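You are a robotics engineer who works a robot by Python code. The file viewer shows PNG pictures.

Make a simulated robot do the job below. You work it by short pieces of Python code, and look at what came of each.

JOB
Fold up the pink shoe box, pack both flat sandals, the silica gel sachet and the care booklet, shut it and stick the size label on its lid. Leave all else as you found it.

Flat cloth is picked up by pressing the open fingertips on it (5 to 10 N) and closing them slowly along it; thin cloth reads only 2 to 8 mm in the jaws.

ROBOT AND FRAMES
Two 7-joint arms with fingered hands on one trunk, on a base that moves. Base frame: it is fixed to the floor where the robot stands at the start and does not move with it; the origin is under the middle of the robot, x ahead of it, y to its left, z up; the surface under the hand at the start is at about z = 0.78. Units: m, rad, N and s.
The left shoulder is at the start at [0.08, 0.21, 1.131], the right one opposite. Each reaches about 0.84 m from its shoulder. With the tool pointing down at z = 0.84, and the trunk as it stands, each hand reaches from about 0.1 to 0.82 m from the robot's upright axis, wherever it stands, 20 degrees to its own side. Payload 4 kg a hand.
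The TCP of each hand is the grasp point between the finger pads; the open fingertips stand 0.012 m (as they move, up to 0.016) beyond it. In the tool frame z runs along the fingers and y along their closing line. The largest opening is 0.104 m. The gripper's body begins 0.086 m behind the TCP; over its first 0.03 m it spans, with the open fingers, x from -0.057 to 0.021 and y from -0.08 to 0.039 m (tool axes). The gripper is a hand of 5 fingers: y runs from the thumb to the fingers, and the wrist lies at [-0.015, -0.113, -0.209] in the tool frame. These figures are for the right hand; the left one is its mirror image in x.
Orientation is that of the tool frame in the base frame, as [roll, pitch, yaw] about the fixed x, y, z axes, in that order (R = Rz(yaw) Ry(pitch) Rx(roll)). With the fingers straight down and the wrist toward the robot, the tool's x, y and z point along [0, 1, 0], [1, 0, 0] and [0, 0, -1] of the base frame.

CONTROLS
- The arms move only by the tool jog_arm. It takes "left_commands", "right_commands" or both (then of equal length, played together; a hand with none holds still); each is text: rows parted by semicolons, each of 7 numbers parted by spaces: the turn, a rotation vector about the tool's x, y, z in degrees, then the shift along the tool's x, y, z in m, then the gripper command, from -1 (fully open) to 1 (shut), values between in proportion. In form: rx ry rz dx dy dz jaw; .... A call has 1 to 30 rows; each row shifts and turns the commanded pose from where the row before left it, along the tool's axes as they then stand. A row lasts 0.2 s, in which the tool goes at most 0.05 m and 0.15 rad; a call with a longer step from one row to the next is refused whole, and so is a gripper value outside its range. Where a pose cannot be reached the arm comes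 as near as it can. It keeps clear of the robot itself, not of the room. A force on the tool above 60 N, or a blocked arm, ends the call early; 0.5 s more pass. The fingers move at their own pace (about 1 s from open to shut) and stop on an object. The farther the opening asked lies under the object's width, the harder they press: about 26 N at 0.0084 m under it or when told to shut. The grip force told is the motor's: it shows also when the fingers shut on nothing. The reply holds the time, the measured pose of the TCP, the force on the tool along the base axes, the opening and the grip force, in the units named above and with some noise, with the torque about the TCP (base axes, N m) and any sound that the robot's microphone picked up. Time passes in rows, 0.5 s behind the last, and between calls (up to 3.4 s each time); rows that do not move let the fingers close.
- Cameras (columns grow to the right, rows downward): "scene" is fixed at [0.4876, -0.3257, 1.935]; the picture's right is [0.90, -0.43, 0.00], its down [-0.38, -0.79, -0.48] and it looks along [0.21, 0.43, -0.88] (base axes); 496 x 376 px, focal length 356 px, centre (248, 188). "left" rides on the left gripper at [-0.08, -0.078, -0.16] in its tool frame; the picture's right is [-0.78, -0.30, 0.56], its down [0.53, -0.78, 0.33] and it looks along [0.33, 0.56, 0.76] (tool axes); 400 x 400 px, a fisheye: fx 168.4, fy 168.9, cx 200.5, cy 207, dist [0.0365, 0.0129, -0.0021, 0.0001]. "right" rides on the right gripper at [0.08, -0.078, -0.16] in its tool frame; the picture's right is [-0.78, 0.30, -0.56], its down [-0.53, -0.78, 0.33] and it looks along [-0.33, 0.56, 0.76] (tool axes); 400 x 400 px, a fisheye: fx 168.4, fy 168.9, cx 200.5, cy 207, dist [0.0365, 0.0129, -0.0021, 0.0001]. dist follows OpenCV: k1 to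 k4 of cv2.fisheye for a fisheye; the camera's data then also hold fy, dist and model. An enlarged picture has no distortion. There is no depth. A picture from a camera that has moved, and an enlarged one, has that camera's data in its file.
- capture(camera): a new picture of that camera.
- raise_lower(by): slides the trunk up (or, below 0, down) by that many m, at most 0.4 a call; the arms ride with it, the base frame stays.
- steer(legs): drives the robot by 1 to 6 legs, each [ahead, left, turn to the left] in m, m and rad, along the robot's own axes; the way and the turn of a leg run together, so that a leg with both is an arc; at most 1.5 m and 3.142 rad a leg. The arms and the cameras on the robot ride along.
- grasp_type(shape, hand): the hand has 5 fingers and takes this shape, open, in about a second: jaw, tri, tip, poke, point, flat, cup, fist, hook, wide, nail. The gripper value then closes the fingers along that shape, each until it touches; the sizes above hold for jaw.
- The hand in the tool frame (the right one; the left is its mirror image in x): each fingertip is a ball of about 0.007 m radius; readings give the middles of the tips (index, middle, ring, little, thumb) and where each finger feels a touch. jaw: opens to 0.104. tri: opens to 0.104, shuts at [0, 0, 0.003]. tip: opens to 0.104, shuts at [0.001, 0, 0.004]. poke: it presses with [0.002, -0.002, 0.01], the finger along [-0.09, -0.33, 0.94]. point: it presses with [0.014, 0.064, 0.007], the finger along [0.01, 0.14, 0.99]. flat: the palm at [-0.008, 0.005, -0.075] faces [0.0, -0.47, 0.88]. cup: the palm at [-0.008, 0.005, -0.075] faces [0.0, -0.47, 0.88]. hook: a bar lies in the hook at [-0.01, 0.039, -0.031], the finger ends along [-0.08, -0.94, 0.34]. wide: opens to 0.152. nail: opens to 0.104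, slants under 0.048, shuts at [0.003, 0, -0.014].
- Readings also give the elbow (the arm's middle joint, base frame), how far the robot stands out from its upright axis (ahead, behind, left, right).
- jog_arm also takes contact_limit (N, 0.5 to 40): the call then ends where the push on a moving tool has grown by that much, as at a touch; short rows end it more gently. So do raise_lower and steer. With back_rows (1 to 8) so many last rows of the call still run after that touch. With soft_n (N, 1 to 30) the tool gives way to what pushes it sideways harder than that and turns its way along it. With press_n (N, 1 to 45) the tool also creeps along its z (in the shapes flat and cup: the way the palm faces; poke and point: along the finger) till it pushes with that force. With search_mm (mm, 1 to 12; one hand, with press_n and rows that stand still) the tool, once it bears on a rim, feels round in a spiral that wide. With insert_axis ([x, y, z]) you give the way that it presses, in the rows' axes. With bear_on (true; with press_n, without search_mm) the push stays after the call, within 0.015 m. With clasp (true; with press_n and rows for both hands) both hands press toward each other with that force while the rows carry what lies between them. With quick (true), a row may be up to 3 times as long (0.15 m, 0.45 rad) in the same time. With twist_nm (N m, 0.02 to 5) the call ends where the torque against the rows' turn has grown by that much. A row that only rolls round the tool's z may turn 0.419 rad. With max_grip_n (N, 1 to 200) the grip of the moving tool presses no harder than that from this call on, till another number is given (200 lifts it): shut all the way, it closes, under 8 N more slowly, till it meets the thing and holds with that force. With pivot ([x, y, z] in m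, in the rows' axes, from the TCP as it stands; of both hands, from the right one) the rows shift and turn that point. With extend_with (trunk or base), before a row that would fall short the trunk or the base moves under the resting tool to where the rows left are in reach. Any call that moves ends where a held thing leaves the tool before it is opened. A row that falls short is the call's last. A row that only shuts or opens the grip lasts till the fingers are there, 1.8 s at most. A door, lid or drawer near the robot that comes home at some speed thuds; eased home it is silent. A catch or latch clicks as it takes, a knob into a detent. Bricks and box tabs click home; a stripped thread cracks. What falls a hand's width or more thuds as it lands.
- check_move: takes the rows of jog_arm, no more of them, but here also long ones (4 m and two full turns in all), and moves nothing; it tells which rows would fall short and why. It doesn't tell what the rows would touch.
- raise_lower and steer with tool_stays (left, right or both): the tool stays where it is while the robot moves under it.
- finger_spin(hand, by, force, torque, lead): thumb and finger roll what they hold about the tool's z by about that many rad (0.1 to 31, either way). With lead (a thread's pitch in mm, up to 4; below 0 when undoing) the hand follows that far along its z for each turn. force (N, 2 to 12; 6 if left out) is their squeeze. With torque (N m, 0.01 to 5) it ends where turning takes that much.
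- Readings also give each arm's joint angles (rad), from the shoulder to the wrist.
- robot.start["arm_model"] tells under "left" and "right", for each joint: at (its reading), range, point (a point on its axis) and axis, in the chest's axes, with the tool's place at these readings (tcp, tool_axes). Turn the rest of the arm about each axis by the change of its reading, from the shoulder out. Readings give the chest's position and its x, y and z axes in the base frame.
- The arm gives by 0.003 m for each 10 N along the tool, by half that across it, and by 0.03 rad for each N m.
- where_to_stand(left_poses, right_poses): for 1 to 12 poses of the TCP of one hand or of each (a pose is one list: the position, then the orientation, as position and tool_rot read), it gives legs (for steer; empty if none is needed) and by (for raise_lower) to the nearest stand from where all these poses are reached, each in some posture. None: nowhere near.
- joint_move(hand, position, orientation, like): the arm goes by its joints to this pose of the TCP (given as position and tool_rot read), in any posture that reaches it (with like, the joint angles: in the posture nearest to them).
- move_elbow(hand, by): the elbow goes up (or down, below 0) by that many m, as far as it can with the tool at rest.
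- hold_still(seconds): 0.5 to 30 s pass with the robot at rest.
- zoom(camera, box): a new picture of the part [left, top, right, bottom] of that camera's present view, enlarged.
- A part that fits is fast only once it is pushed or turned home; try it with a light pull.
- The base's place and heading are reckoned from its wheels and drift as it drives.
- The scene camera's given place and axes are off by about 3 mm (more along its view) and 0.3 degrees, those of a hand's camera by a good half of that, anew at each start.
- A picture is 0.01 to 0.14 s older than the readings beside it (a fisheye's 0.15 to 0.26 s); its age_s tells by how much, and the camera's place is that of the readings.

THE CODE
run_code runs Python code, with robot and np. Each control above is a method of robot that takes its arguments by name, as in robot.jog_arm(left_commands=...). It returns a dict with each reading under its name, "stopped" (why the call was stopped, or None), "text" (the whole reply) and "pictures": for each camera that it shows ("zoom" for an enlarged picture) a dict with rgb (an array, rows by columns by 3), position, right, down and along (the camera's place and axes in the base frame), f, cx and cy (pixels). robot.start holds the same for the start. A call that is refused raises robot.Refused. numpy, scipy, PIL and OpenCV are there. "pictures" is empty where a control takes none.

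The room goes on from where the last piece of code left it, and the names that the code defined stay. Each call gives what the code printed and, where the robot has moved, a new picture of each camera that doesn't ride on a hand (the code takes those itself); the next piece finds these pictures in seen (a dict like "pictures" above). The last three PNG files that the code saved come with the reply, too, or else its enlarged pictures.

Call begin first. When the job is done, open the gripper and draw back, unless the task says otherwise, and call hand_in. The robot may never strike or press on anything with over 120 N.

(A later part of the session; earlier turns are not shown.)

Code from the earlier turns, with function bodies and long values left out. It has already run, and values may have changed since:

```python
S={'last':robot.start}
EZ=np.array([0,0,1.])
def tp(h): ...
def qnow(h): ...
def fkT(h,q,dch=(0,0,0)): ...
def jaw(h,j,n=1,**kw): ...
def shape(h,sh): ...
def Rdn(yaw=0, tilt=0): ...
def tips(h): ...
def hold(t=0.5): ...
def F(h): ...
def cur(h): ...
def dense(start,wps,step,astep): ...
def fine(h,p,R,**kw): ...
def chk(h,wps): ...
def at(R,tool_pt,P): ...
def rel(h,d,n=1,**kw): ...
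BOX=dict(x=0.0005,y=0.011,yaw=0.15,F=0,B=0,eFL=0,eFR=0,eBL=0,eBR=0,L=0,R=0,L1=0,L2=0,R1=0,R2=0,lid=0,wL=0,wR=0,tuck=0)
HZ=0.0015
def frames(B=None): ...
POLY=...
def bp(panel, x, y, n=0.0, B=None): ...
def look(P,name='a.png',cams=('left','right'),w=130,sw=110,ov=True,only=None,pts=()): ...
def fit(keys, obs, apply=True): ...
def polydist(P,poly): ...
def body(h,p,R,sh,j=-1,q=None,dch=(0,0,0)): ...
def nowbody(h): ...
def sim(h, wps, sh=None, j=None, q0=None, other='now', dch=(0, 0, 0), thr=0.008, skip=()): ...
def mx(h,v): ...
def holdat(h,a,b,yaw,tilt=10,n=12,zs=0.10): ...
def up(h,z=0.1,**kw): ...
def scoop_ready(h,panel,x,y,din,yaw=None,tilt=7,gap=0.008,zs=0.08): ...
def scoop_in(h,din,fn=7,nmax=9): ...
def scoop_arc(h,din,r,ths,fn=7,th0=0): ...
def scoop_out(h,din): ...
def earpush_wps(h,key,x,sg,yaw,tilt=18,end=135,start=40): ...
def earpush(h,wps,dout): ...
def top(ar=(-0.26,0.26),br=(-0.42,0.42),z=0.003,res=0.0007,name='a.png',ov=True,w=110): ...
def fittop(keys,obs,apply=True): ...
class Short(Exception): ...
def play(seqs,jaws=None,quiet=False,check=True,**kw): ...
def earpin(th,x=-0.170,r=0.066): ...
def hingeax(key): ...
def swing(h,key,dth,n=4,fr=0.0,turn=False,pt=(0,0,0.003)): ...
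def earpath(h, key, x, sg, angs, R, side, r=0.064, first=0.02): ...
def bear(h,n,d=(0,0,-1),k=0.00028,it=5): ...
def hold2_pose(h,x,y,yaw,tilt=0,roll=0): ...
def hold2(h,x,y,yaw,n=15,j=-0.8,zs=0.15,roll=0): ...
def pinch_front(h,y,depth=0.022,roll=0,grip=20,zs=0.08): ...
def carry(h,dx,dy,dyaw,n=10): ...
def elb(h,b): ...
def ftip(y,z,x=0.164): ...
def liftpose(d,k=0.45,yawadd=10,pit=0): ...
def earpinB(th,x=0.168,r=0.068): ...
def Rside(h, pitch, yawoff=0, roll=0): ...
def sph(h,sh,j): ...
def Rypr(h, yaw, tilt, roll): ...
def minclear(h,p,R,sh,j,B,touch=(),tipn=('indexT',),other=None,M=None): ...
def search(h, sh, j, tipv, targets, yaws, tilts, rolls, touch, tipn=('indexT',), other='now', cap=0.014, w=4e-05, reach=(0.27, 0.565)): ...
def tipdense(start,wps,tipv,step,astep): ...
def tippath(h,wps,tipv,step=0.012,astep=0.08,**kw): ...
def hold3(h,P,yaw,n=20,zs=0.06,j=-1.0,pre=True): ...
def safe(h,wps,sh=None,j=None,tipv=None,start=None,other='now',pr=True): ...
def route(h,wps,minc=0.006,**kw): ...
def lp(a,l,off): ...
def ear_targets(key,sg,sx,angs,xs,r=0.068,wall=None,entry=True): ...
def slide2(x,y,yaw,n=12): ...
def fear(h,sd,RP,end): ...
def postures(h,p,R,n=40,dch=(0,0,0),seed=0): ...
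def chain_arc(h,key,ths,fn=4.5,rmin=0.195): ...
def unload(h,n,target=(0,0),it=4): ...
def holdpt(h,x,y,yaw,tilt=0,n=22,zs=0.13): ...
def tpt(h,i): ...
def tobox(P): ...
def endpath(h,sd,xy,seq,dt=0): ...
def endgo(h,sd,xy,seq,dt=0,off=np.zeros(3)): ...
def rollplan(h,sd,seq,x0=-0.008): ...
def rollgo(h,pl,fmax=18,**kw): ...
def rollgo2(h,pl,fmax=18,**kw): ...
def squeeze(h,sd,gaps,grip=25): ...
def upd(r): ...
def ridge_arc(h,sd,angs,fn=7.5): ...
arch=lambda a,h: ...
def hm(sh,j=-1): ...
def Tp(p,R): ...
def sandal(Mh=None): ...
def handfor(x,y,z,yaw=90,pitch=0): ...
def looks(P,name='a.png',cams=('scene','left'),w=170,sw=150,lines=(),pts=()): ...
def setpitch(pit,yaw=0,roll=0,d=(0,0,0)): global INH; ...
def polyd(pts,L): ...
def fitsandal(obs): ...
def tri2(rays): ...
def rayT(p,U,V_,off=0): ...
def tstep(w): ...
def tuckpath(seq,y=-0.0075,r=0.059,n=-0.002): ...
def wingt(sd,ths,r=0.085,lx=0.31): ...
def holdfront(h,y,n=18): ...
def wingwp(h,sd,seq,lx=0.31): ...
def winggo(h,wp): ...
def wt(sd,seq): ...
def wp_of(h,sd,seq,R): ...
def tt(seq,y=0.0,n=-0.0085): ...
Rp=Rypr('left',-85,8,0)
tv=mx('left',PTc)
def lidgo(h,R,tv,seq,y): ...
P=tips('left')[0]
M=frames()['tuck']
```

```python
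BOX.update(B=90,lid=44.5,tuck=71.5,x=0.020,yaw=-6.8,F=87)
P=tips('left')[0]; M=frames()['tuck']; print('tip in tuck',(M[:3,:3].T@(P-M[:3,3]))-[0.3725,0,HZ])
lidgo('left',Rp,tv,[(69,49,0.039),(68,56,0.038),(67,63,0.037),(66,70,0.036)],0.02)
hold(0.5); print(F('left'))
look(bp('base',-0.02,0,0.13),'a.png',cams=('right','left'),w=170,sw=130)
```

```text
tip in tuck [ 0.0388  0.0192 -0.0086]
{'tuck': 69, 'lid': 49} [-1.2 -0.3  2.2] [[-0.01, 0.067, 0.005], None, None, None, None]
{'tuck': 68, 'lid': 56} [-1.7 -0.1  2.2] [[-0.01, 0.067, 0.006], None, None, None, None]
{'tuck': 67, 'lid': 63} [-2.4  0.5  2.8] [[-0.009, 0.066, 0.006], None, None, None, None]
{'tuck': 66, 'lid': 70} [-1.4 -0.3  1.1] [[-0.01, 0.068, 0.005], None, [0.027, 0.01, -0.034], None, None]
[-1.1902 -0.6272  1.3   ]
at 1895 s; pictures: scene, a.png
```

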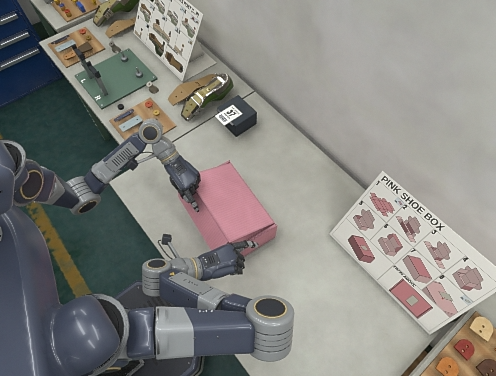

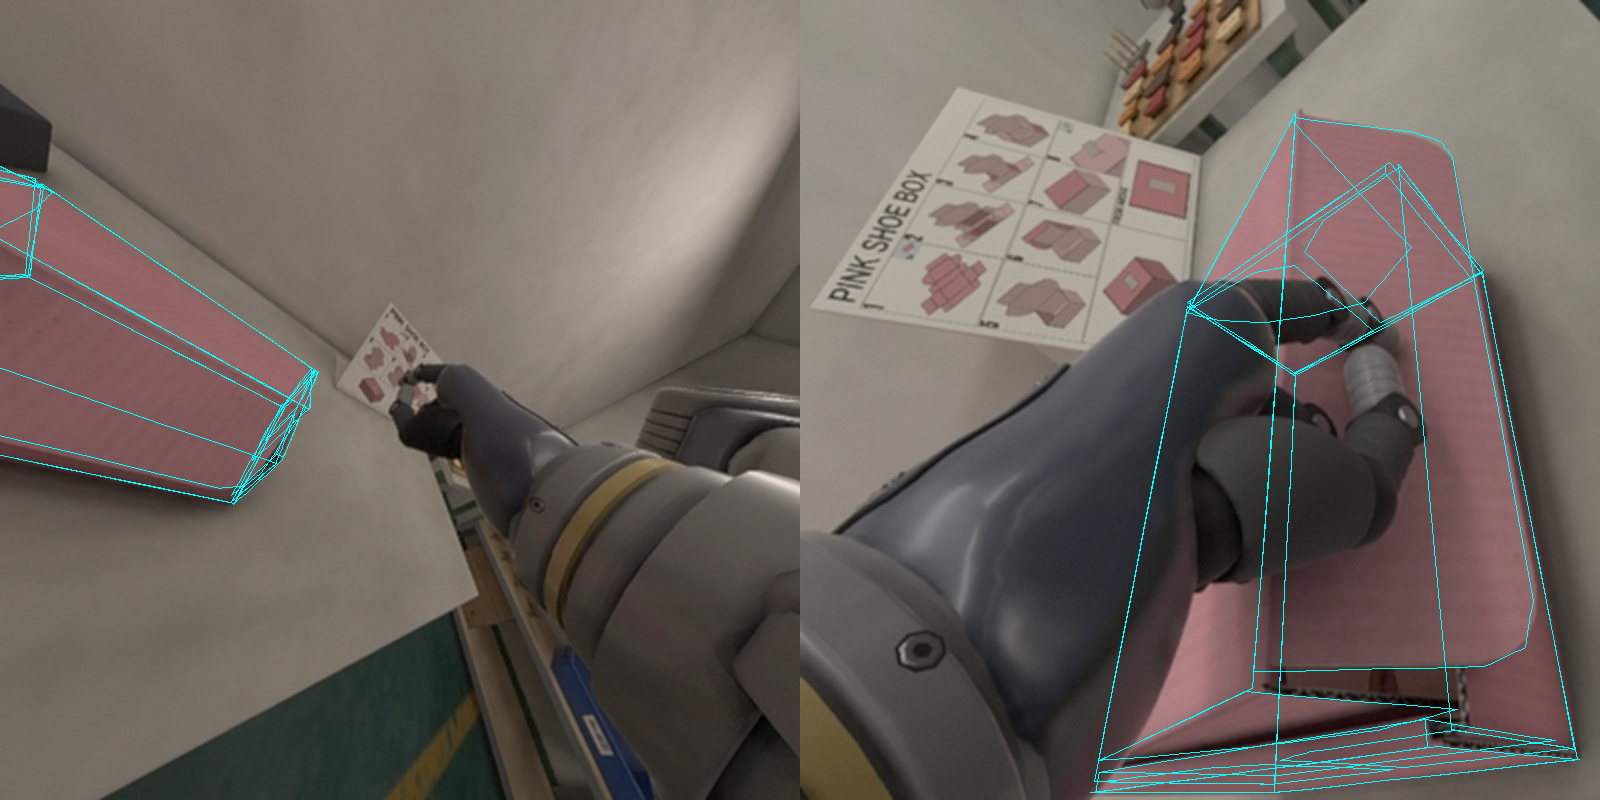

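```python
lidgo('left',Rp,tv,[(65,75,0.035),(64,80,0.035)],0.02)
hold(0.5); print(F('left'))
look(bp('base',-0.02,0,0.13),'a.png',cams=('scene','left'),w=170,sw=130)
lidgo('left',Rp,tv,[(62,72,0.036),(60,62,0.037),(57,52,0.039),(54,42,0.040),(52,32,0.041),(52,24,0.043)],0.02)
rel('left',(0,0,0.03),3)
look(bp('base',-0.0,0,0.15),'b.png',cams=('scene','left'),w=190,sw=130)
```

```text
{'tuck': 65, 'lid': 75} [-2.5  0.8  1.7] [[-0.01, 0.067, 0.005], None, [0.028, 0.008, -0.035], None, None]
{'tuck': 64, 'lid': 80} [-1.5 -0.6  1. ] [[-0.009, 0.066, 0.004], [0.017, 0.023, -0.026], [0.029, 0.009, -0.034], None, None]
[-1.6271 -0.723   1.1   ]
{'tuck': 62, 'lid': 72} [-0.   0.6  0.5] [[-0.009, 0.064, 0.004], None, None, None, None]
{'tuck': 60, 'lid': 62} [ 0.1 -0.   0.4] []
{'tuck': 57, 'lid': 52} [-0.4 -0.2  0.4] []
{'tuck': 54, 'lid': 42} [ 0.3  0.1 -0.7] []
{'tuck': 52, 'lid': 32} [ 0.8 -0.   0.1] []
{'tuck': 52, 'lid': 24} [1.  0.  0.7] []
at 1906 s; pictures: scene, a.png, b.png
```

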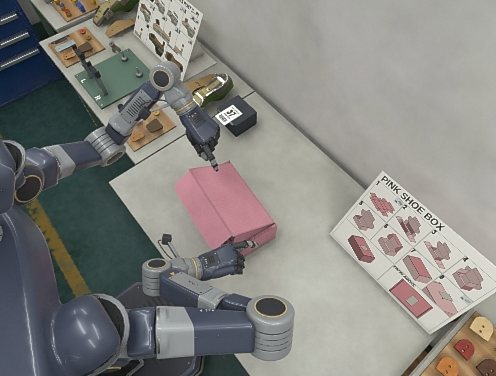

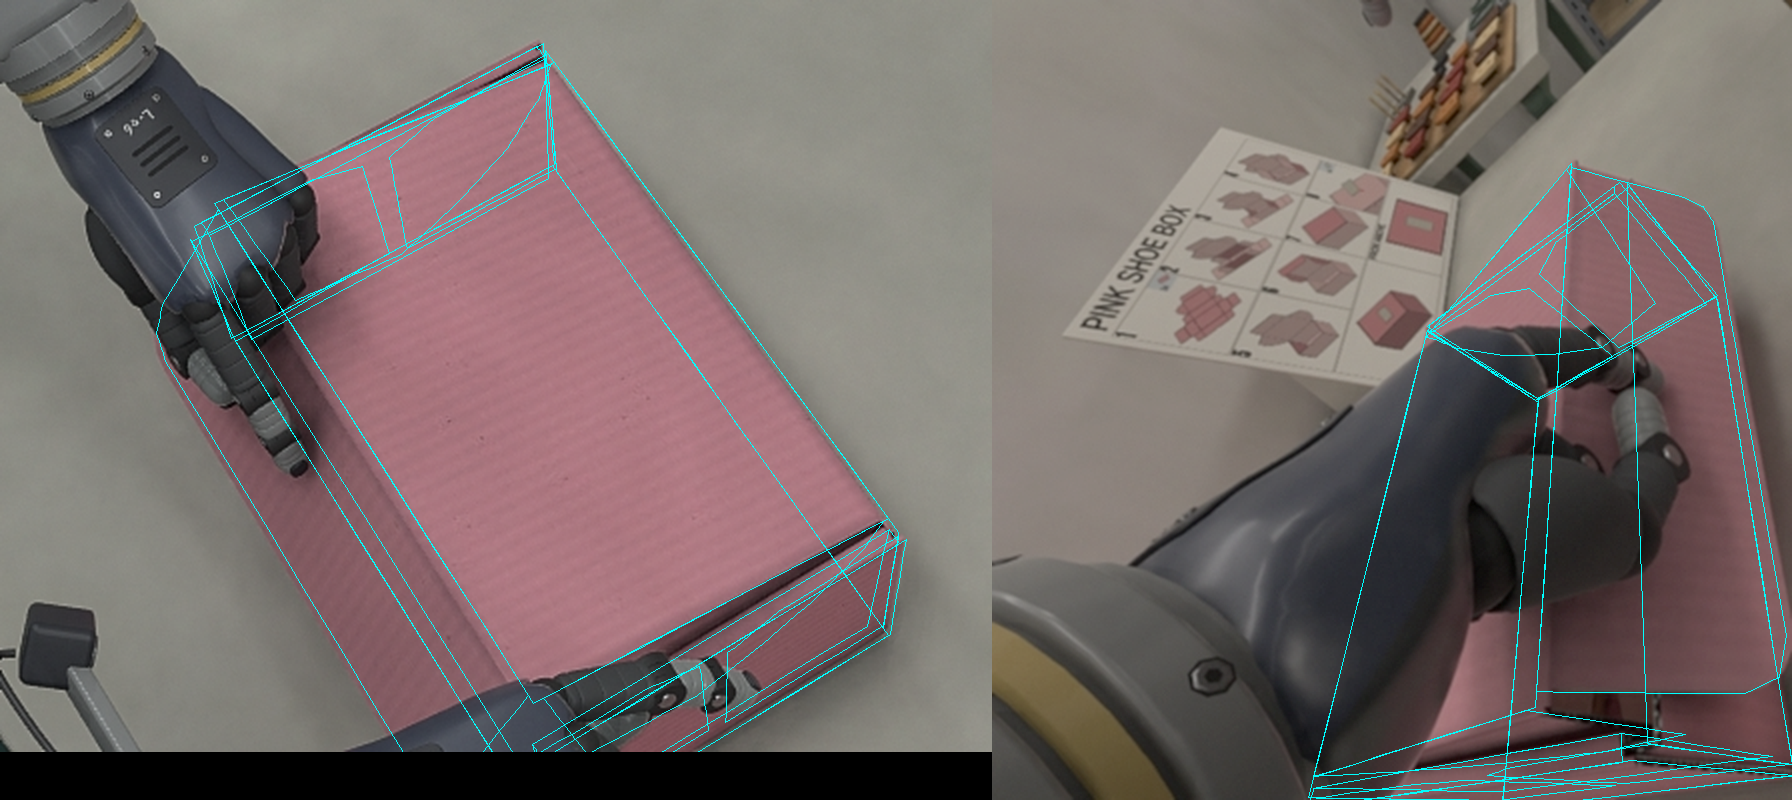

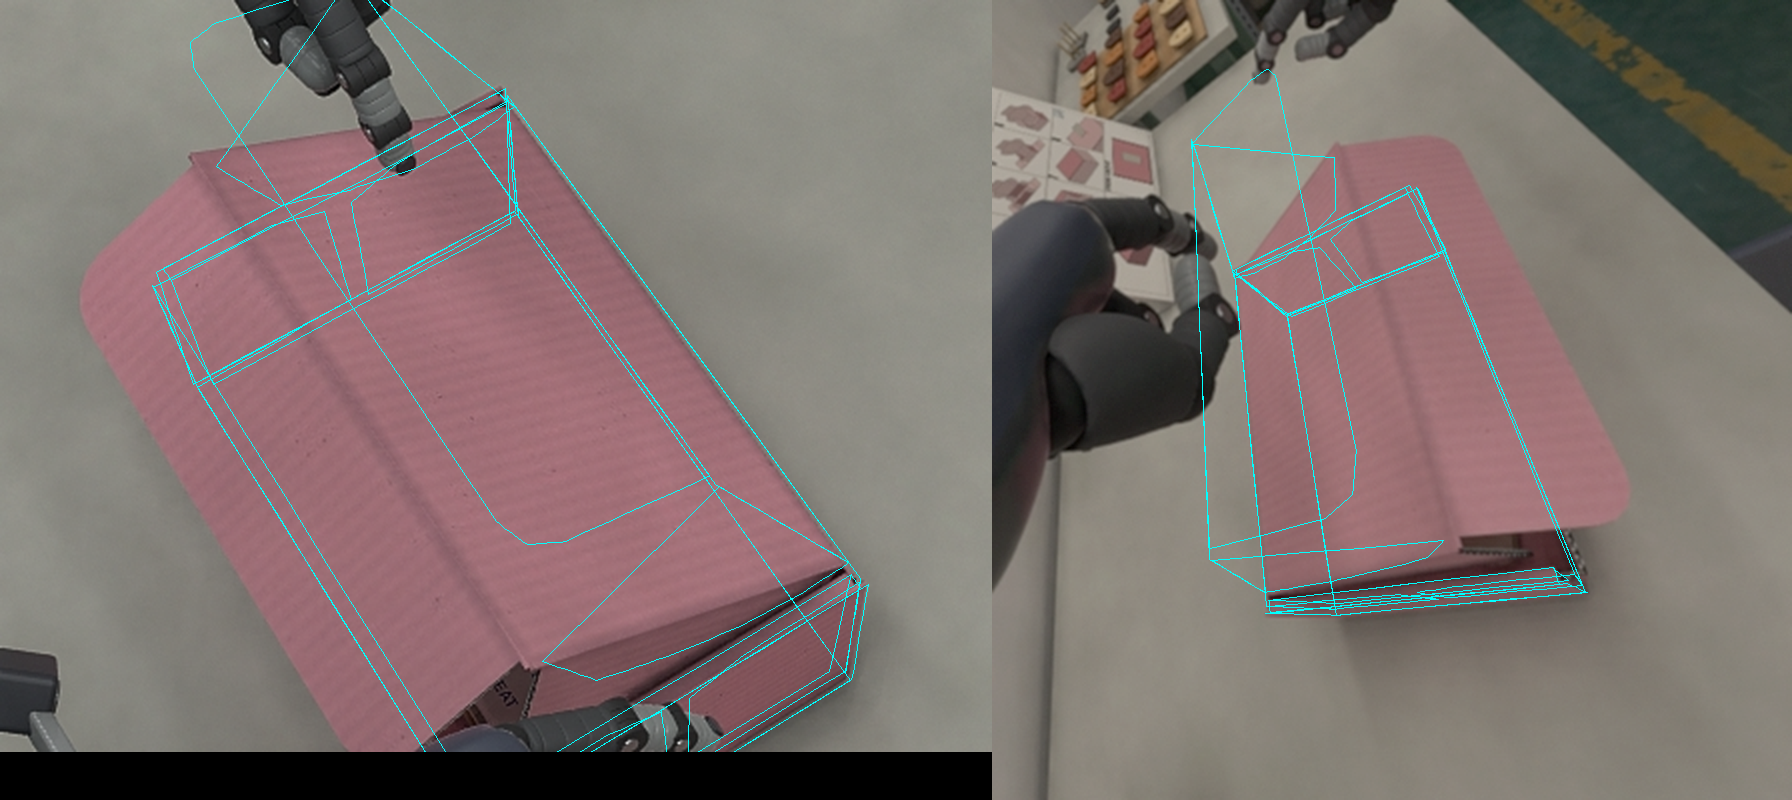

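```python
BOX.update(lid=60,tuck=55)
fit(['x','y','yaw','B','lid','tuck'],[('scene','lid',0.3725,0.135,194,159),('scene','lid',0.3725,-0.135,533,664),('scene','tuck',0.453,0.113,83,315),('scene','lid',0.1985,0.135,508,103),('scene','lid',0.1985,-0.135,845,567),('scene','R',0.0895,-0.148,850,680),
('left','lid',0.3725,0.135,1458,548),('left','lid',0.3725,-0.135,1340,146),('left','tuck',0.453,0.113,1628,480),('left','tuck',0.453,-0.113,1460,150),('left','lid',0.1985,0.135,1268,596)])
M=frames()['base']; ex,ey=M[:3,0],M[:3,1]
look(bp('base',-0.0,0,0.15),'b.png',cams=('scene','right'),w=190,sw=150)
```

```text
{'x': np.float64(0.0198), 'y': np.float64(0.0197), 'yaw': np.float64(-6.6836), 'B': np.float64(90.9444), 'lid': np.float64(58.3587), 'tuck': np.float64(58.9915)} resid [ 0. -4. -2.  3. -0.  3.  3.  6. -0. -3. -1. -2. -0.  2. -3. -0.  1.  1. -1. -1.  0. -2.]
at 1906 s; pictures: b.png
```

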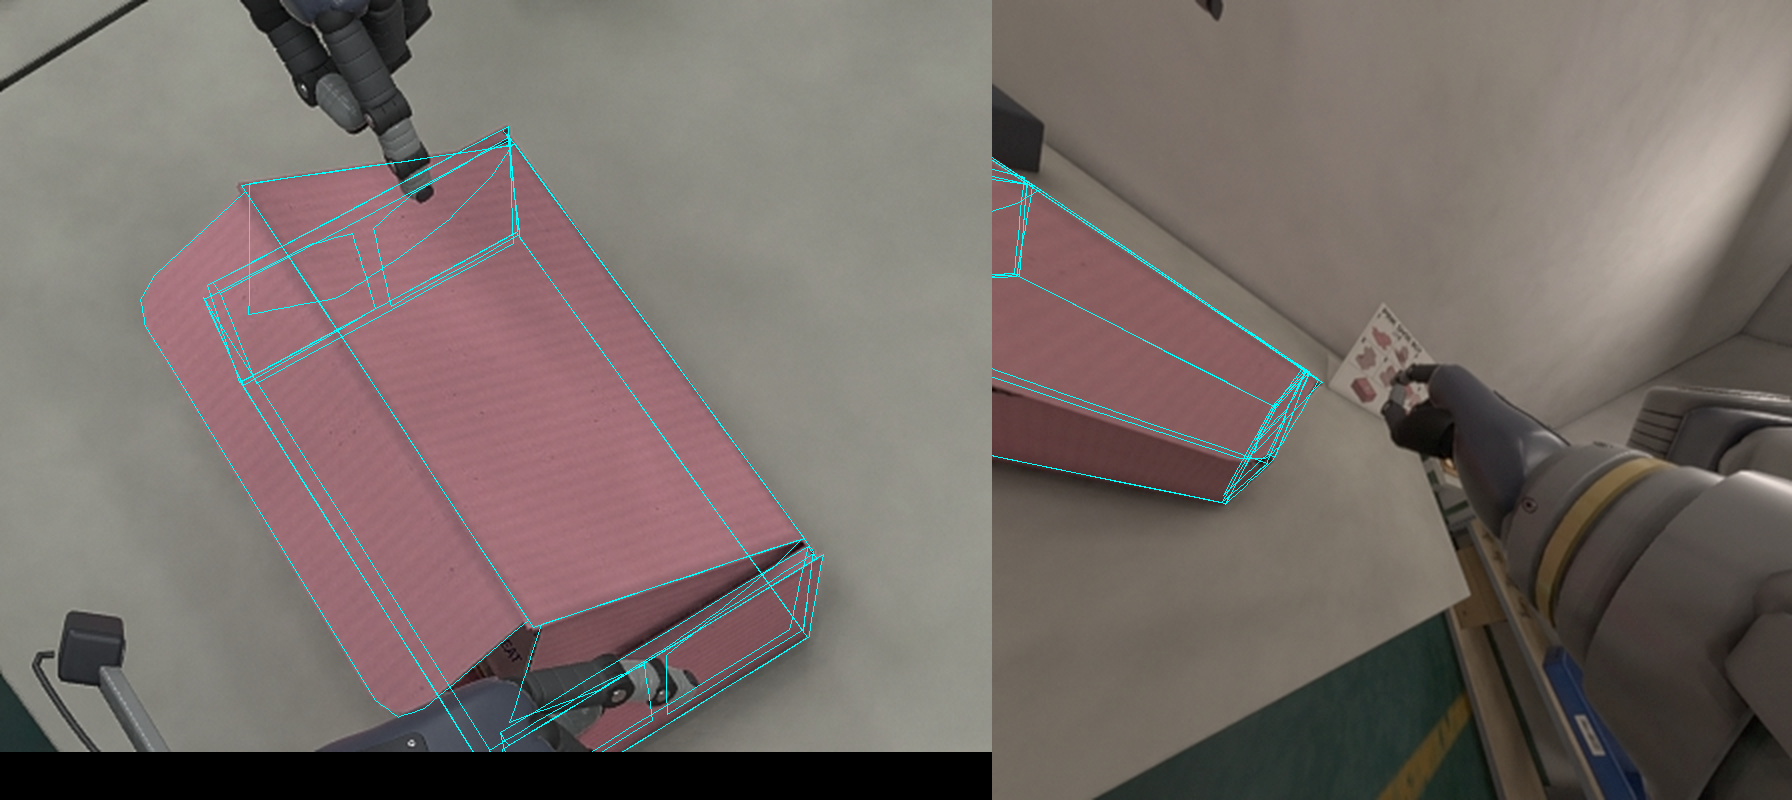

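```python
YB=0.035
Pb=bp('B',0.0895+0.085,YB,-0.0095); print(tobox(Pb))
for c in [(-65,8,15),(-55,0,15),(-65,0,0),(-70,10,-15),(-55,0,-15),(-45,0,-20)]:
    R=Rypr('left',*c); print(c,end=' '); sim('left',[(at(R,tv,Pb),R)],thr=0.012,other=None)
```

```text
[0.0976 0.035  0.0866]
(-65, 8, 15) [0.107 0.105 0.074]  q [ 0.2  1.  -0.7  0.5  1.5 -1.3 -1.2]  ['B/middleT -8', 'lid/thumbM -10', 'L1/ringT 11', 'L2/ringT 11', 'wL/ringT 9']
(-55, 0, 15) [0.096 0.102 0.083]  q [ 0.3  0.9 -0.9  0.8  1.3 -1.2 -0.8]  ['B/middleM -6', 'lid/middleM -9', 'L1/littleM 11', 'L2/littleM 11', 'wL/ringM 8']
(-65, 0, 0) [0.107 0.106 0.087]  q [ 0.4  0.9 -0.9  0.9  1.2 -1.1 -1. ]  ['B/indexM 1', 'lid/thumbT -9']
(-70, 10, -15) [0.112 0.107 0.079]  q [ 0.5  0.7 -0.8  1.1  1.1 -1.  -1.2]  ['B/indexM -7', 'lid/thumbP -11', 'tuck/cam -11', 'wL/cam -3']
(-55, 0, -15) [0.096 0.102 0.09 ]  q [ 0.5  0.7 -0.9  1.3  0.7 -1.  -0.6]  ['B/indexM -4', 'lid/thumbM -10']
(-45, 0, -20) [0.086 0.097 0.091]  q [ 0.4  0.6 -1.   1.4  0.3 -1.  -0.3]  ['B/indexM -5', 'lid/thumbP -11', 'tuck/cam 11']
at 1906 s; pictures: none, as the robot has not moved
```

```python
shl=fkT('left',qnow('left'))[2][1]; print(shl)
out=[]
for sh_,j_,tv_,tn in [('point',-1,tv,('indexT',))]:
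  for yb in (0.03,0.06,0.09):
    Pb=bp('B',0.0895+0.097,yb,-0.0088); best=[]
    for yaw in range(-110,-29,10):
        for tilt in range(-20,41,10):
            for roll in range(-30,31,10):
                R=Rypr('left',yaw,tilt,roll); p=at(R,tv_,Pb); dw=np.linalg.norm(p+R@mx('left',(-0.015,-0.1135,-0.209))-shl)
                if dw>0.60: continue
                m=minclear('left',p,R,sh_,j_,BOX,('B','lid'),tn); best.append((round(m[0]*1000,1),round(dw,3),yaw,tilt,roll,m[1]))
    best.sort(reverse=True); print(yb); [print('  ',b) for b in best[:5]]; [print('   near',b) for b in [b for b in best if b[1]<0.565][:3]]
```

```text
[-0.4174  0.2144  0.481 ]
0.03
   (np.float64(15.5), np.float64(0.591), -60, -20, 20, 'B/indexM')
   (np.float64(15.5), np.float64(0.59), -50, -20, 30, 'lid/thumbT')
   (np.float64(15.2), np.float64(0.567), -50, -20, 20, 'lid/thumbT')
   (np.float64(13.8), np.float64(0.544), -50, -20, 10, 'B/indexM')
   (np.float64(13.7), np.float64(0.543), -40, -20, 20, 'lid/thumbT')
   near (np.float64(13.8), np.float64(0.544), -50, -20, 10, 'B/indexM')
   near (np.float64(13.7), np.float64(0.543), -40, -20, 20, 'lid/thumbT')
   near (np.float64(13.5), np.float64(0.564), -60, -20, 10, 'B/indexM')
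0.06
   (np.float64(15.5), np.float64(0.593), -60, -20, 20, 'B/indexM')
   (np.float64(15.2), np.float64(0.57), -50, -20, 20, 'lid/thumbT')
   (np.float64(14.4), np.float64(0.593), -50, -20, 30, 'wL/middleM')
   (np.float64(13.8), np.float64(0.545), -50, -20, 10, 'B/indexM')
   (np.float64(13.7), np.float64(0.546), -40, -20, 20, 'lid/thumbT')
   near (np.float64(13.8), np.float64(0.545), -50, -20, 10, 'B/indexM')
   near (np.float64(13.7), np.float64(0.546), -40, -20, 20, 'lid/thumbT')
   near (np.float64(12.9), np.float64(0.526), -40, -20, 10, 'lid/thumbT')
0.09
   (np.float64(15.5), np.float64(0.597), -60, -20, 20, 'B/indexM')
   (np.float64(15.2), np.float64(0.573), -50, -20, 20, 'lid/thumbT')
   (np.float64(13.8), np.float64(0.547), -50, -20, 10, 'B/indexM')
   (np.float64(13.5), np.float64(0.567), -60, -20, 10, 'B/indexM')
   (np.float64(12.9), np.float64(0.587), -70, -20, 10, 'B/indexM')
   near (np.float64(13.8), np.float64(0.547), -50, -20, 10, 'B/indexM')
   near (np.float64(12.9), np.float64(0.528), -40, -20, 10, 'lid/thumbT')
   near (np.float64(12.2), np.float64(0.55), -40, -20, 20, 'wL/middleP')
at 1906 s; pictures: none, as the robot has not moved
```

```python
YB=0.02; Rb=Rypr('left',-55,-18,10); Pb=bp('B',0.0895+0.096,YB,-0.0088); pb=at(Rb,tv,Pb)
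qL=sim('left',[(pb+EZ*0.08+ex*0.01,Rb),(pb+ex*0.008,Rb),(pb,Rb)],thr=0.014)
obL=body('left',pb,Rb,'point',-1,qL)
JJ=-0.33; f=hm('jaw',JJ); TH=np.array(f[4][2]); print('thumb',np.round(f[4],3),'index',np.round(f[0],3))
def claw(seq,y=YB-0.01,yaw=0):
    out=[]
    for th,lam,r,tilt,n in seq:
        ch={'tuck':th,'lid':lam}; B=dict(BOX); B.update(ch); R=Rdn(BOX['yaw']+yaw,tilt); out.append((at(R,TH,bp('tuck',0.3725+r,y,n,B)),R,ch))
    return out
cs=[(59,58.4,0.055,10,-0.02),(59,58.4,0.055,10,-0.0085),(70,57,0.054,13,-0.0085),(85,56,0.053,18,-0.0085),(103,56,0.051,24,-0.0085),(103,63,0.05,24,-0.0085),(103,69,0.05,24,-0.0085)]
sim('right',claw(cs),sh='jaw',j=JJ,other=obL,thr=0.014,skip=('wL','wR'))
```

```text
[0.105 0.085 0.195]  q [ 0.2  1.2 -0.9  0.7  1.2 -1.5 -0.5]  []
[0.103 0.085 0.115]  q [ 0.2  1.1 -1.   0.6  1.2 -1.3 -0.6]  ['B/indexT 10', 'lid/thumbT 13']
[0.095 0.086 0.115]  q [ 0.2  1.1 -1.   0.7  1.2 -1.3 -0.5]  ['B/indexT 2', 'lid/indexT 6']
thumb [[ 0.002 -0.039 -0.052]
 [ 0.    -0.042 -0.02 ]
 [ 0.    -0.042  0.002]] index [[ 0.007  0.035 -0.038]
 [ 0.006  0.038 -0.013]
 [ 0.006  0.04   0.003]]
[-0.058  0.039  0.2  ] {'tuck': 59, 'lid': 58.4} q [ 0.1  1.2 -1.7  1.8  0.4 -1.8  1.8]  ['lid/middleT 7', 'tuck/thumbT 12']
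[-0.052  0.038  0.19 ] {'tuck': 59, 'lid': 58.4} q [ 0.1  1.2 -1.7  1.8  0.4 -1.7  1.8]  ['lid/middleT 1', 'tuck/thumbT -0']
[-0.046  0.037  0.188] {'tuck': 70, 'lid': 57} q [ 0.1  1.2 -1.7  1.8  0.3 -1.7  1.8]  ['lid/indexT 1', 'tuck/thumbT 0']
[-0.037  0.036  0.184] {'tuck': 85, 'lid': 56} q [ 0.1  1.2 -1.8  1.8  0.2 -1.8  1.8]  ['lid/indexT 2', 'tuck/thumbT -0']
[-0.025  0.035  0.179] {'tuck': 103, 'lid': 56} q [ 0.1  1.1 -1.8  1.7  0.  -1.8  1.8]  ['lid/indexT 8', 'tuck/thumbT -0']
[-0.03   0.036  0.159] {'tuck': 103, 'lid': 63} q [ 0.1  1.  -1.8  1.7 -0.1 -1.7  1.8]  ['lid/indexT 3', 'tuck/thumbT 0']
[-0.032  0.036  0.14 ] {'tuck': 103, 'lid': 69} q [ 0.1  0.9 -1.7  1.7 -0.2 -1.7  1.7]  ['F/thumbT 5', 'lid/middleT -3', 'tuck/thumbT -0']
at 1906 s; pictures: none, as the robot has not moved
```

```python
p,R=tp('left')
route('left',[(pb+EZ*0.10+ex*0.012,Rb),(pb+ex*0.01+EZ*0.02,Rb)]); fine('left',pb+ex*0.006,Rb,step=0.01)
print(tobox(tips('left')[0]),F('left'))
cs=[(59,58.4,0.055,17,-0.02),(59,58.4,0.055,17,-0.0085),(70,57,0.054,20,-0.0085),(85,56,0.053,24,-0.0085),(103,56,0.051,29,-0.0085),(103,63,0.05,29,-0.0085),(103,68,0.05,29,-0.0085)]
cw=claw(cs)
p,R=tp('right')
ra=[(p+[0,0,0.07],R),(cw[0][0]+EZ*0.06,cw[0][1])]
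sim('right',ra+cw,sh='jaw',j=JJ,thr=0.014,skip=('wL','wR')); safe('right',ra,sh='jaw',j=-1); print(chk('right',dense(cur('right'),ra+[w[:2] for w in cw],0.04,0.15)))
look(Pb,'a.png',cams=('scene','left'),w=110,sw=80,only=('B','lid'))
```

```text
clear: ['79 lid/indexT', '14 B/indexT']
[0.1007 0.021  0.0958] [ 0.0981  0.3878 -0.1   ]
[-0.092 -0.181  0.278]  q [ 0.5  1.7 -2.1  2.4  0.4 -2.   2.2]  []
[-0.059  0.039  0.265]  q [ 0.   1.6 -1.8  1.9  0.7 -1.8  2. ]  []
[-0.059  0.039  0.205] {'tuck': 59, 'lid': 58.4} q [-0.   1.5 -1.9  1.8  0.5 -1.7  2.1]  ['tuck/thumbT 12']
[-0.054  0.038  0.195] {'tuck': 59, 'lid': 58.4} q [ 0.   1.4 -1.9  1.8  0.5 -1.7  2. ]  ['lid/indexT 8', 'tuck/thumbT -0']
[-0.048  0.038  0.192] {'tuck': 70, 'lid': 57} q [ 0.   1.4 -1.9  1.8  0.4 -1.8  2. ]  ['lid/indexT 7', 'tuck/thumbT 0']
[-0.039  0.037  0.188] {'tuck': 85, 'lid': 56} q [ 0.   1.3 -1.9  1.8  0.2 -1.8  2. ]  ['lid/indexT 7', 'tuck/thumbT -0']
[-0.027  0.035  0.182] {'tuck': 103, 'lid': 56} q [ 0.   1.2 -1.9  1.7  0.1 -1.8  1.9]  ['lid/indexT 12', 'tuck/thumbT -0']
[-0.031  0.036  0.162] {'tuck': 103, 'lid': 63} q [ 0.1  1.  -1.9  1.7 -0.1 -1.8  1.9]  ['lid/indexT 7', 'tuck/thumbT 0']
[-0.033  0.036  0.147] {'tuck': 103, 'lid': 68} q [ 0.1  0.9 -1.8  1.7 -0.2 -1.8  1.8]  ['F/thumbT 8', 'lid/indexT 3', 'tuck/thumbT 0']
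clear: ['71 tuck/thumbT', '23 other']
every row is in reach
at 1912 s; pictures: scene, a.png
```

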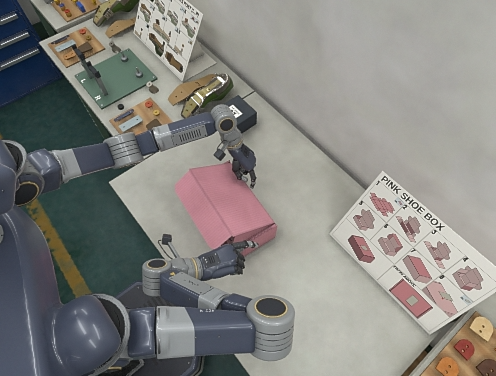

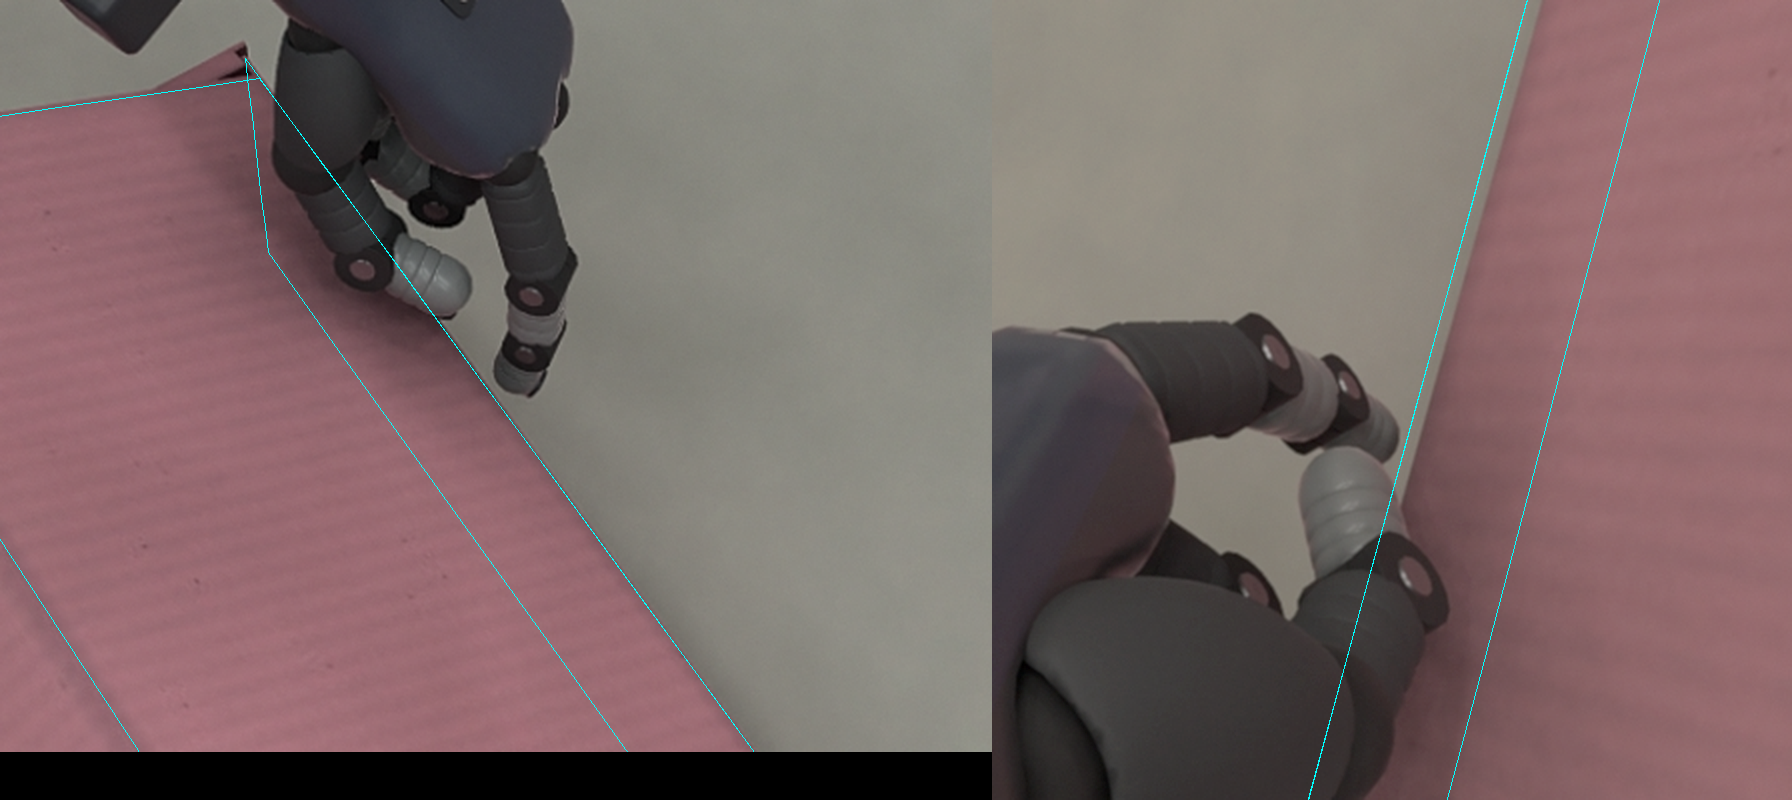

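```python
rel('left',-ex*0.003,2); print(tobox(tips('left')[0]),F('left'),S['last'].get('left_touch'))
route('right',ra[:1]); shape('right','jaw'); jaw('right',JJ,3)
route('right',ra[1:]); fine('right',cw[0][0],cw[0][1],step=0.012)
print(tobox(tips('right')[4]),tobox(cw[0][0]+cw[0][1]@TH),tobox(tips('right')[0]))
look(bp('base',-0.08,0,0.15),'a.png',cams=('right','left'),w=170,sw=80)
```

```text
[0.0973 0.0205 0.097 ] [ 0.1203 -0.3399  0.2   ] None
clear: ['70 lid/thumbT']
clear: ['33 other']
  !! right off by [-0.0012  0.0031  0.0039] 0.002 F [-0.4  0.3  0.3]
[-0.123   0.0067  0.1882] [-0.1199  0.01    0.1907] [-0.0413  0.0129  0.2121]
at 1923 s; pictures: scene, a.png
```

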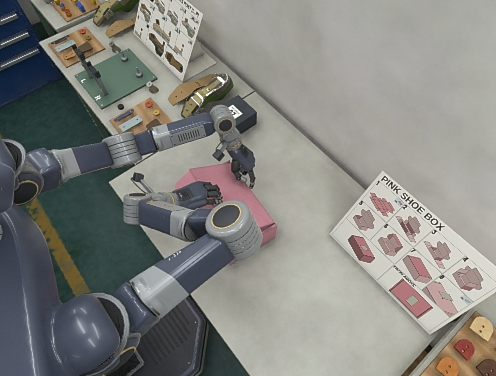

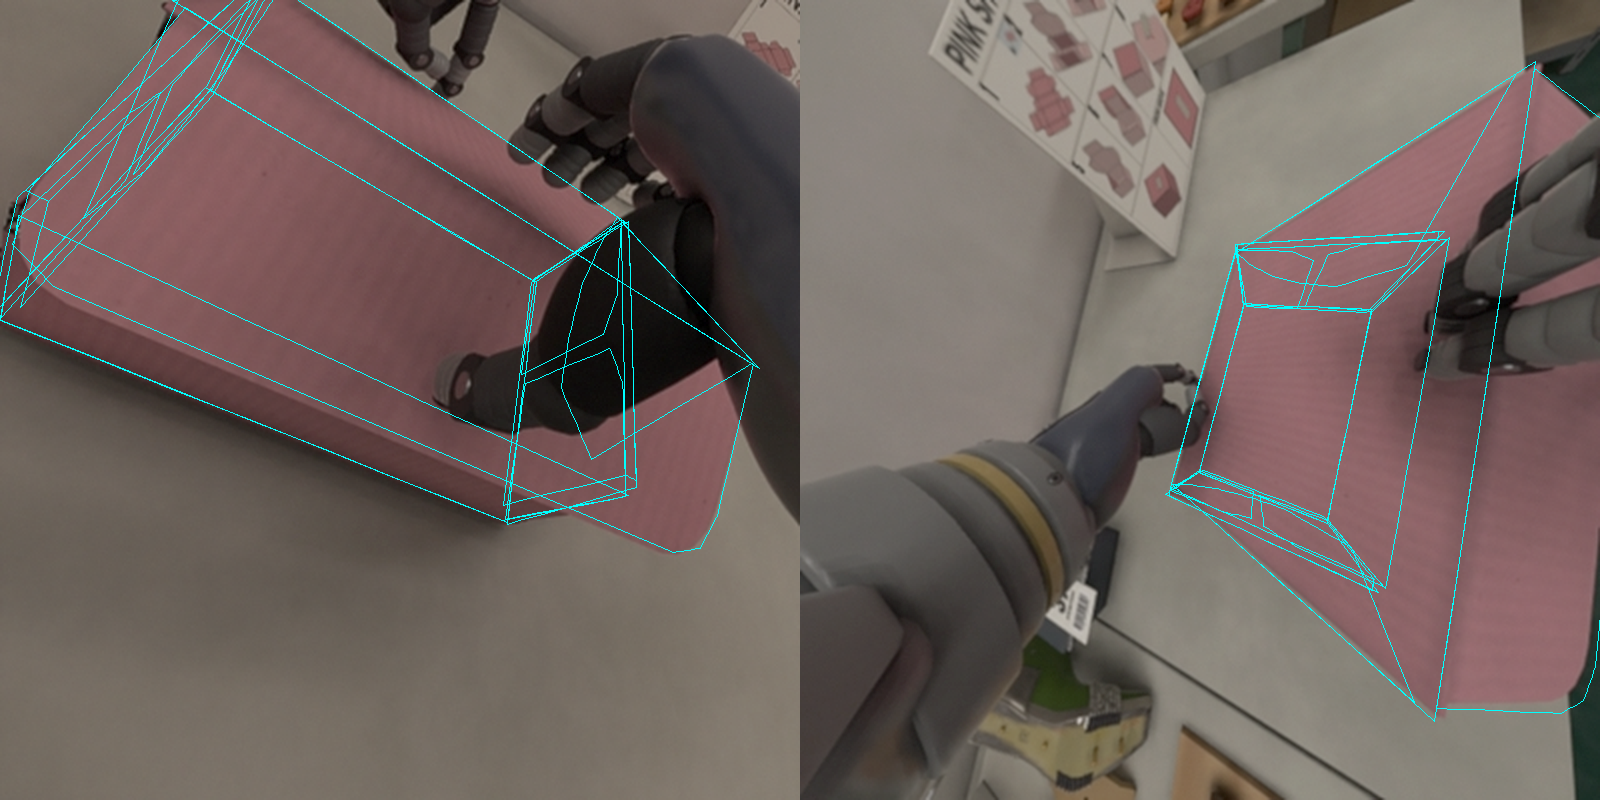

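```python
p,R=tp('right'); TH=R.T@(tips('right')[4]-p); print(TH)
def clawgo(seq,**kw):
    for w in claw(seq,**kw):
        tippath('right',[w[:2]],TH,step=0.004,astep=0.05,quiet=True); BOX.update(w[2]); r=S['last']
        print(w[2],F('right').round(1),F('left').round(1),tobox(tips('right')[4]),[None if t is None else np.round(t,3).tolist() for t in r.get('right_touch') or []])
        if r['stopped'] or np.linalg.norm(F('right'))>14: print('halt',r['stopped']); return False
    return True
clawgo([(59,58.4,0.055,17,-0.0085),(65,58,0.055,18,-0.0085),(72,57,0.054,20,-0.0085),(80,56,0.0535,22,-0.0085)])
look(bp('base',-0.08,0,0.15),'a.png',cams=('right','left'),w=170,sw=80)
```

```text
[-0.0001 -0.0432  0.0034]
{'tuck': 59, 'lid': 58.4} [ 1.2 -0.1  0.3] [ 0.8 -0.   0.5] [-0.1151  0.0065  0.1812] []
{'tuck': 65, 'lid': 58} [-1.3 -0.2  1.4] [ 0.   0.4 -0.1] [-0.1147  0.0072  0.1758] [None, None, None, None, [-0.001, -0.041, 0.01]]
{'tuck': 72, 'lid': 57} [-1.9  0.4 -0.1] [ 0.3  0.1 -0.2] [-0.109   0.0076  0.1736] [None, None, None, None, [-0.0, -0.041, 0.01]]
{'tuck': 80, 'lid': 56} [-2.  -0.2  1.5] [ 0.2 -0.7 -0.3] [-0.1018  0.008   0.1709] [None, None, None, None, [-0.0, -0.04, 0.009]]
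at 1927 s; pictures: scene, a.png
```

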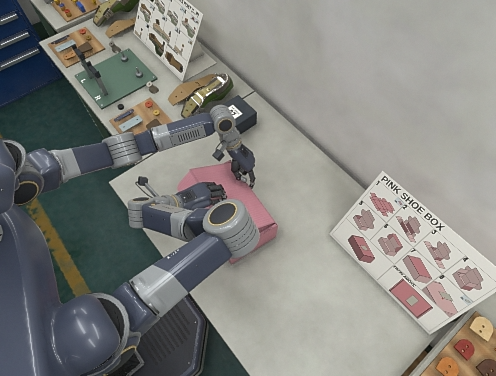

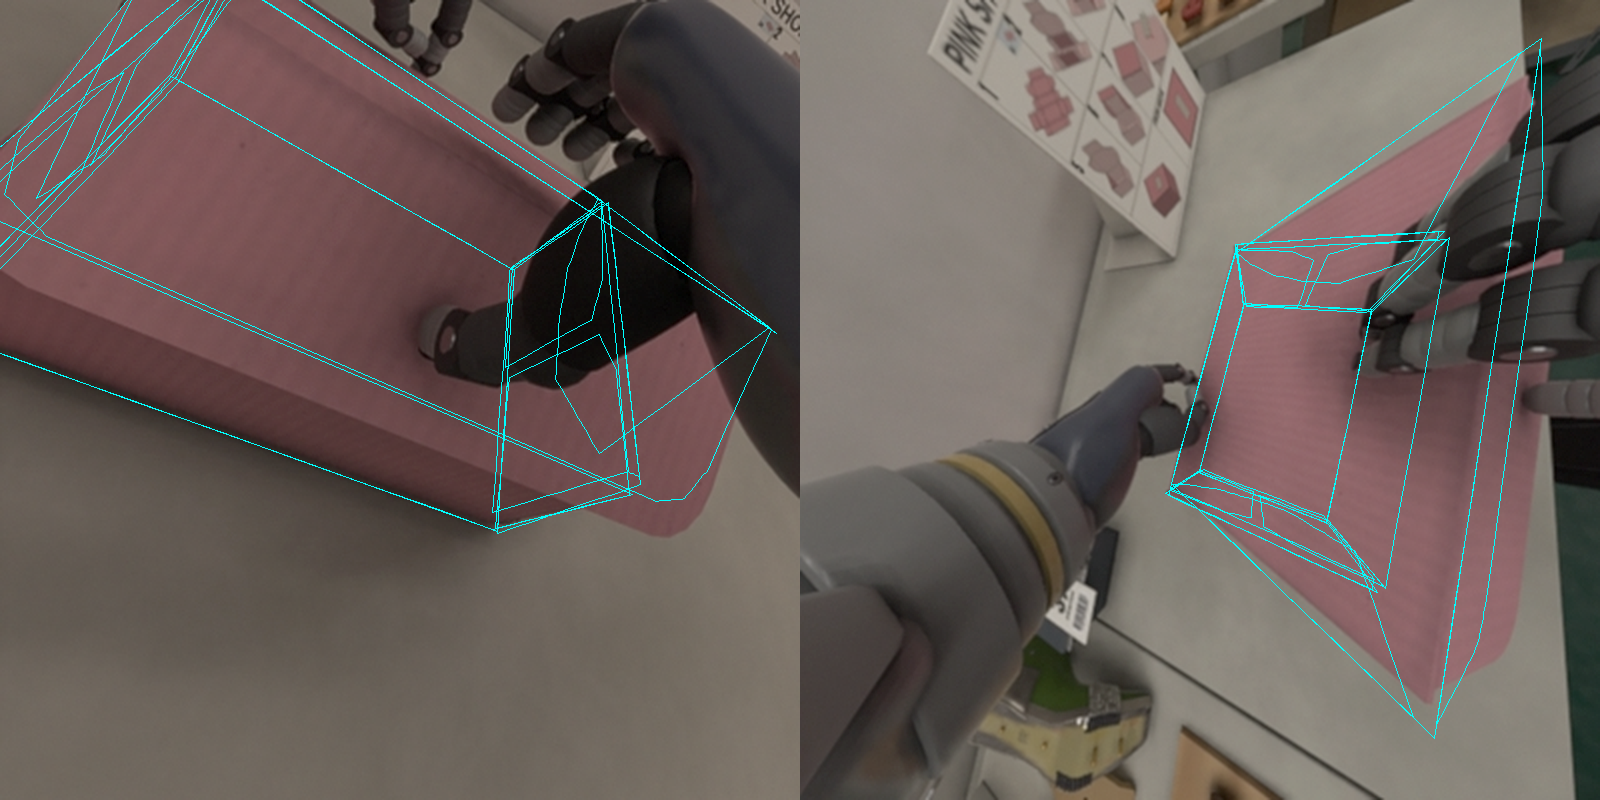

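```python
fit(['B','lid','tuck'],[('left','lid',0.3725,0.135,1428,700),('left','lid',0.3725,-0.135,1525,78),('left','tuck',0.453,0.113,1520,615),('right','tuck',0.453,-0.113,652,535),('right','tuck',0.453,0.113,18,283),('left','lid',0.1985,0.135,1175,487),('left','lid',0.1985,-0.135,1238,250)])
P=tips('right')[4]; M=frames()['tuck']; print('tip in tuck',(M[:3,:3].T@(P-M[:3,3]))-[0.3725,0,HZ]); hold(1); print(F('right'),F('left'),S['last'].get('left_touch'))
print(tobox(bp('tuck',0.453,0)))
```

```text
{'B': np.float64(89.8939), 'lid': np.float64(60.952), 'tuck': np.float64(68.3431)} resid [-2.  4. -0. -1. -7.  1.  5.  4. -8. -4. -5. -4. -5.  3.]
tip in tuck [ 0.046   0.008  -0.0061]
[-1.9868  0.709   1.5   ] [0.7534 0.5314 0.6   ] [[-0.0179, 0.0586, 0.0023], None, None, None, None]
[-0.1246 -0.      0.1444]
at 1928 s; pictures: scene
```

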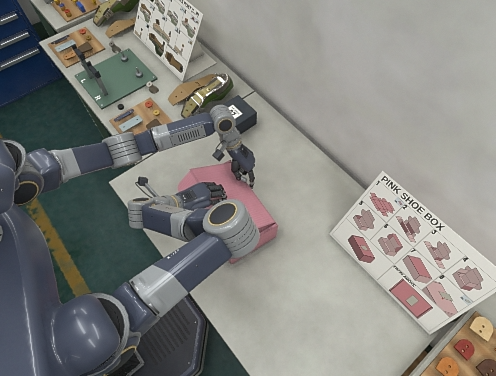

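```python
def thgo(lst,y=0.009):
    for x,z,tilt in lst:
        R=Rdn(BOX['yaw'],tilt); P=bp('base',x,y); P[2]=z
        tippath('right',[(at(R,TH,P),R)],TH,step=0.004,astep=0.05,quiet=True); r=S['last']
        print((x,z,tilt),F('right').round(1),F('left').round(1),tobox(tips('right')[4]),tobox(tips('left')[0]),[None if t is None else np.round(t,3).tolist() for t in r.get('right_touch') or []])
        if r['stopped'] or np.linalg.norm(F('right'))>14: print('halt',r['stopped']); return False
    return True
thgo([(-0.093,0.171,24),(-0.085,0.171,26)])
look(bp('base',-0.08,0,0.15),'a.png',cams=('right','left'),w=190,sw=80)
```

```text
(-0.093, 0.171, 24) [-2.2  1.1  0.4] [1.7 0.5 0.3] [-0.0956  0.0072  0.1703] [0.0993 0.0229 0.0974] [None, None, None, None, [0.002, -0.041, 0.009]]
(-0.085, 0.171, 26) [-3.8  0.9  0.9] [2.5 0.1 0.8] [-0.0887  0.006   0.1713] [0.0984 0.022  0.0967] [None, None, None, None, [-0.001, -0.042, 0.009]]
at 1930 s; pictures: scene, a.png
```

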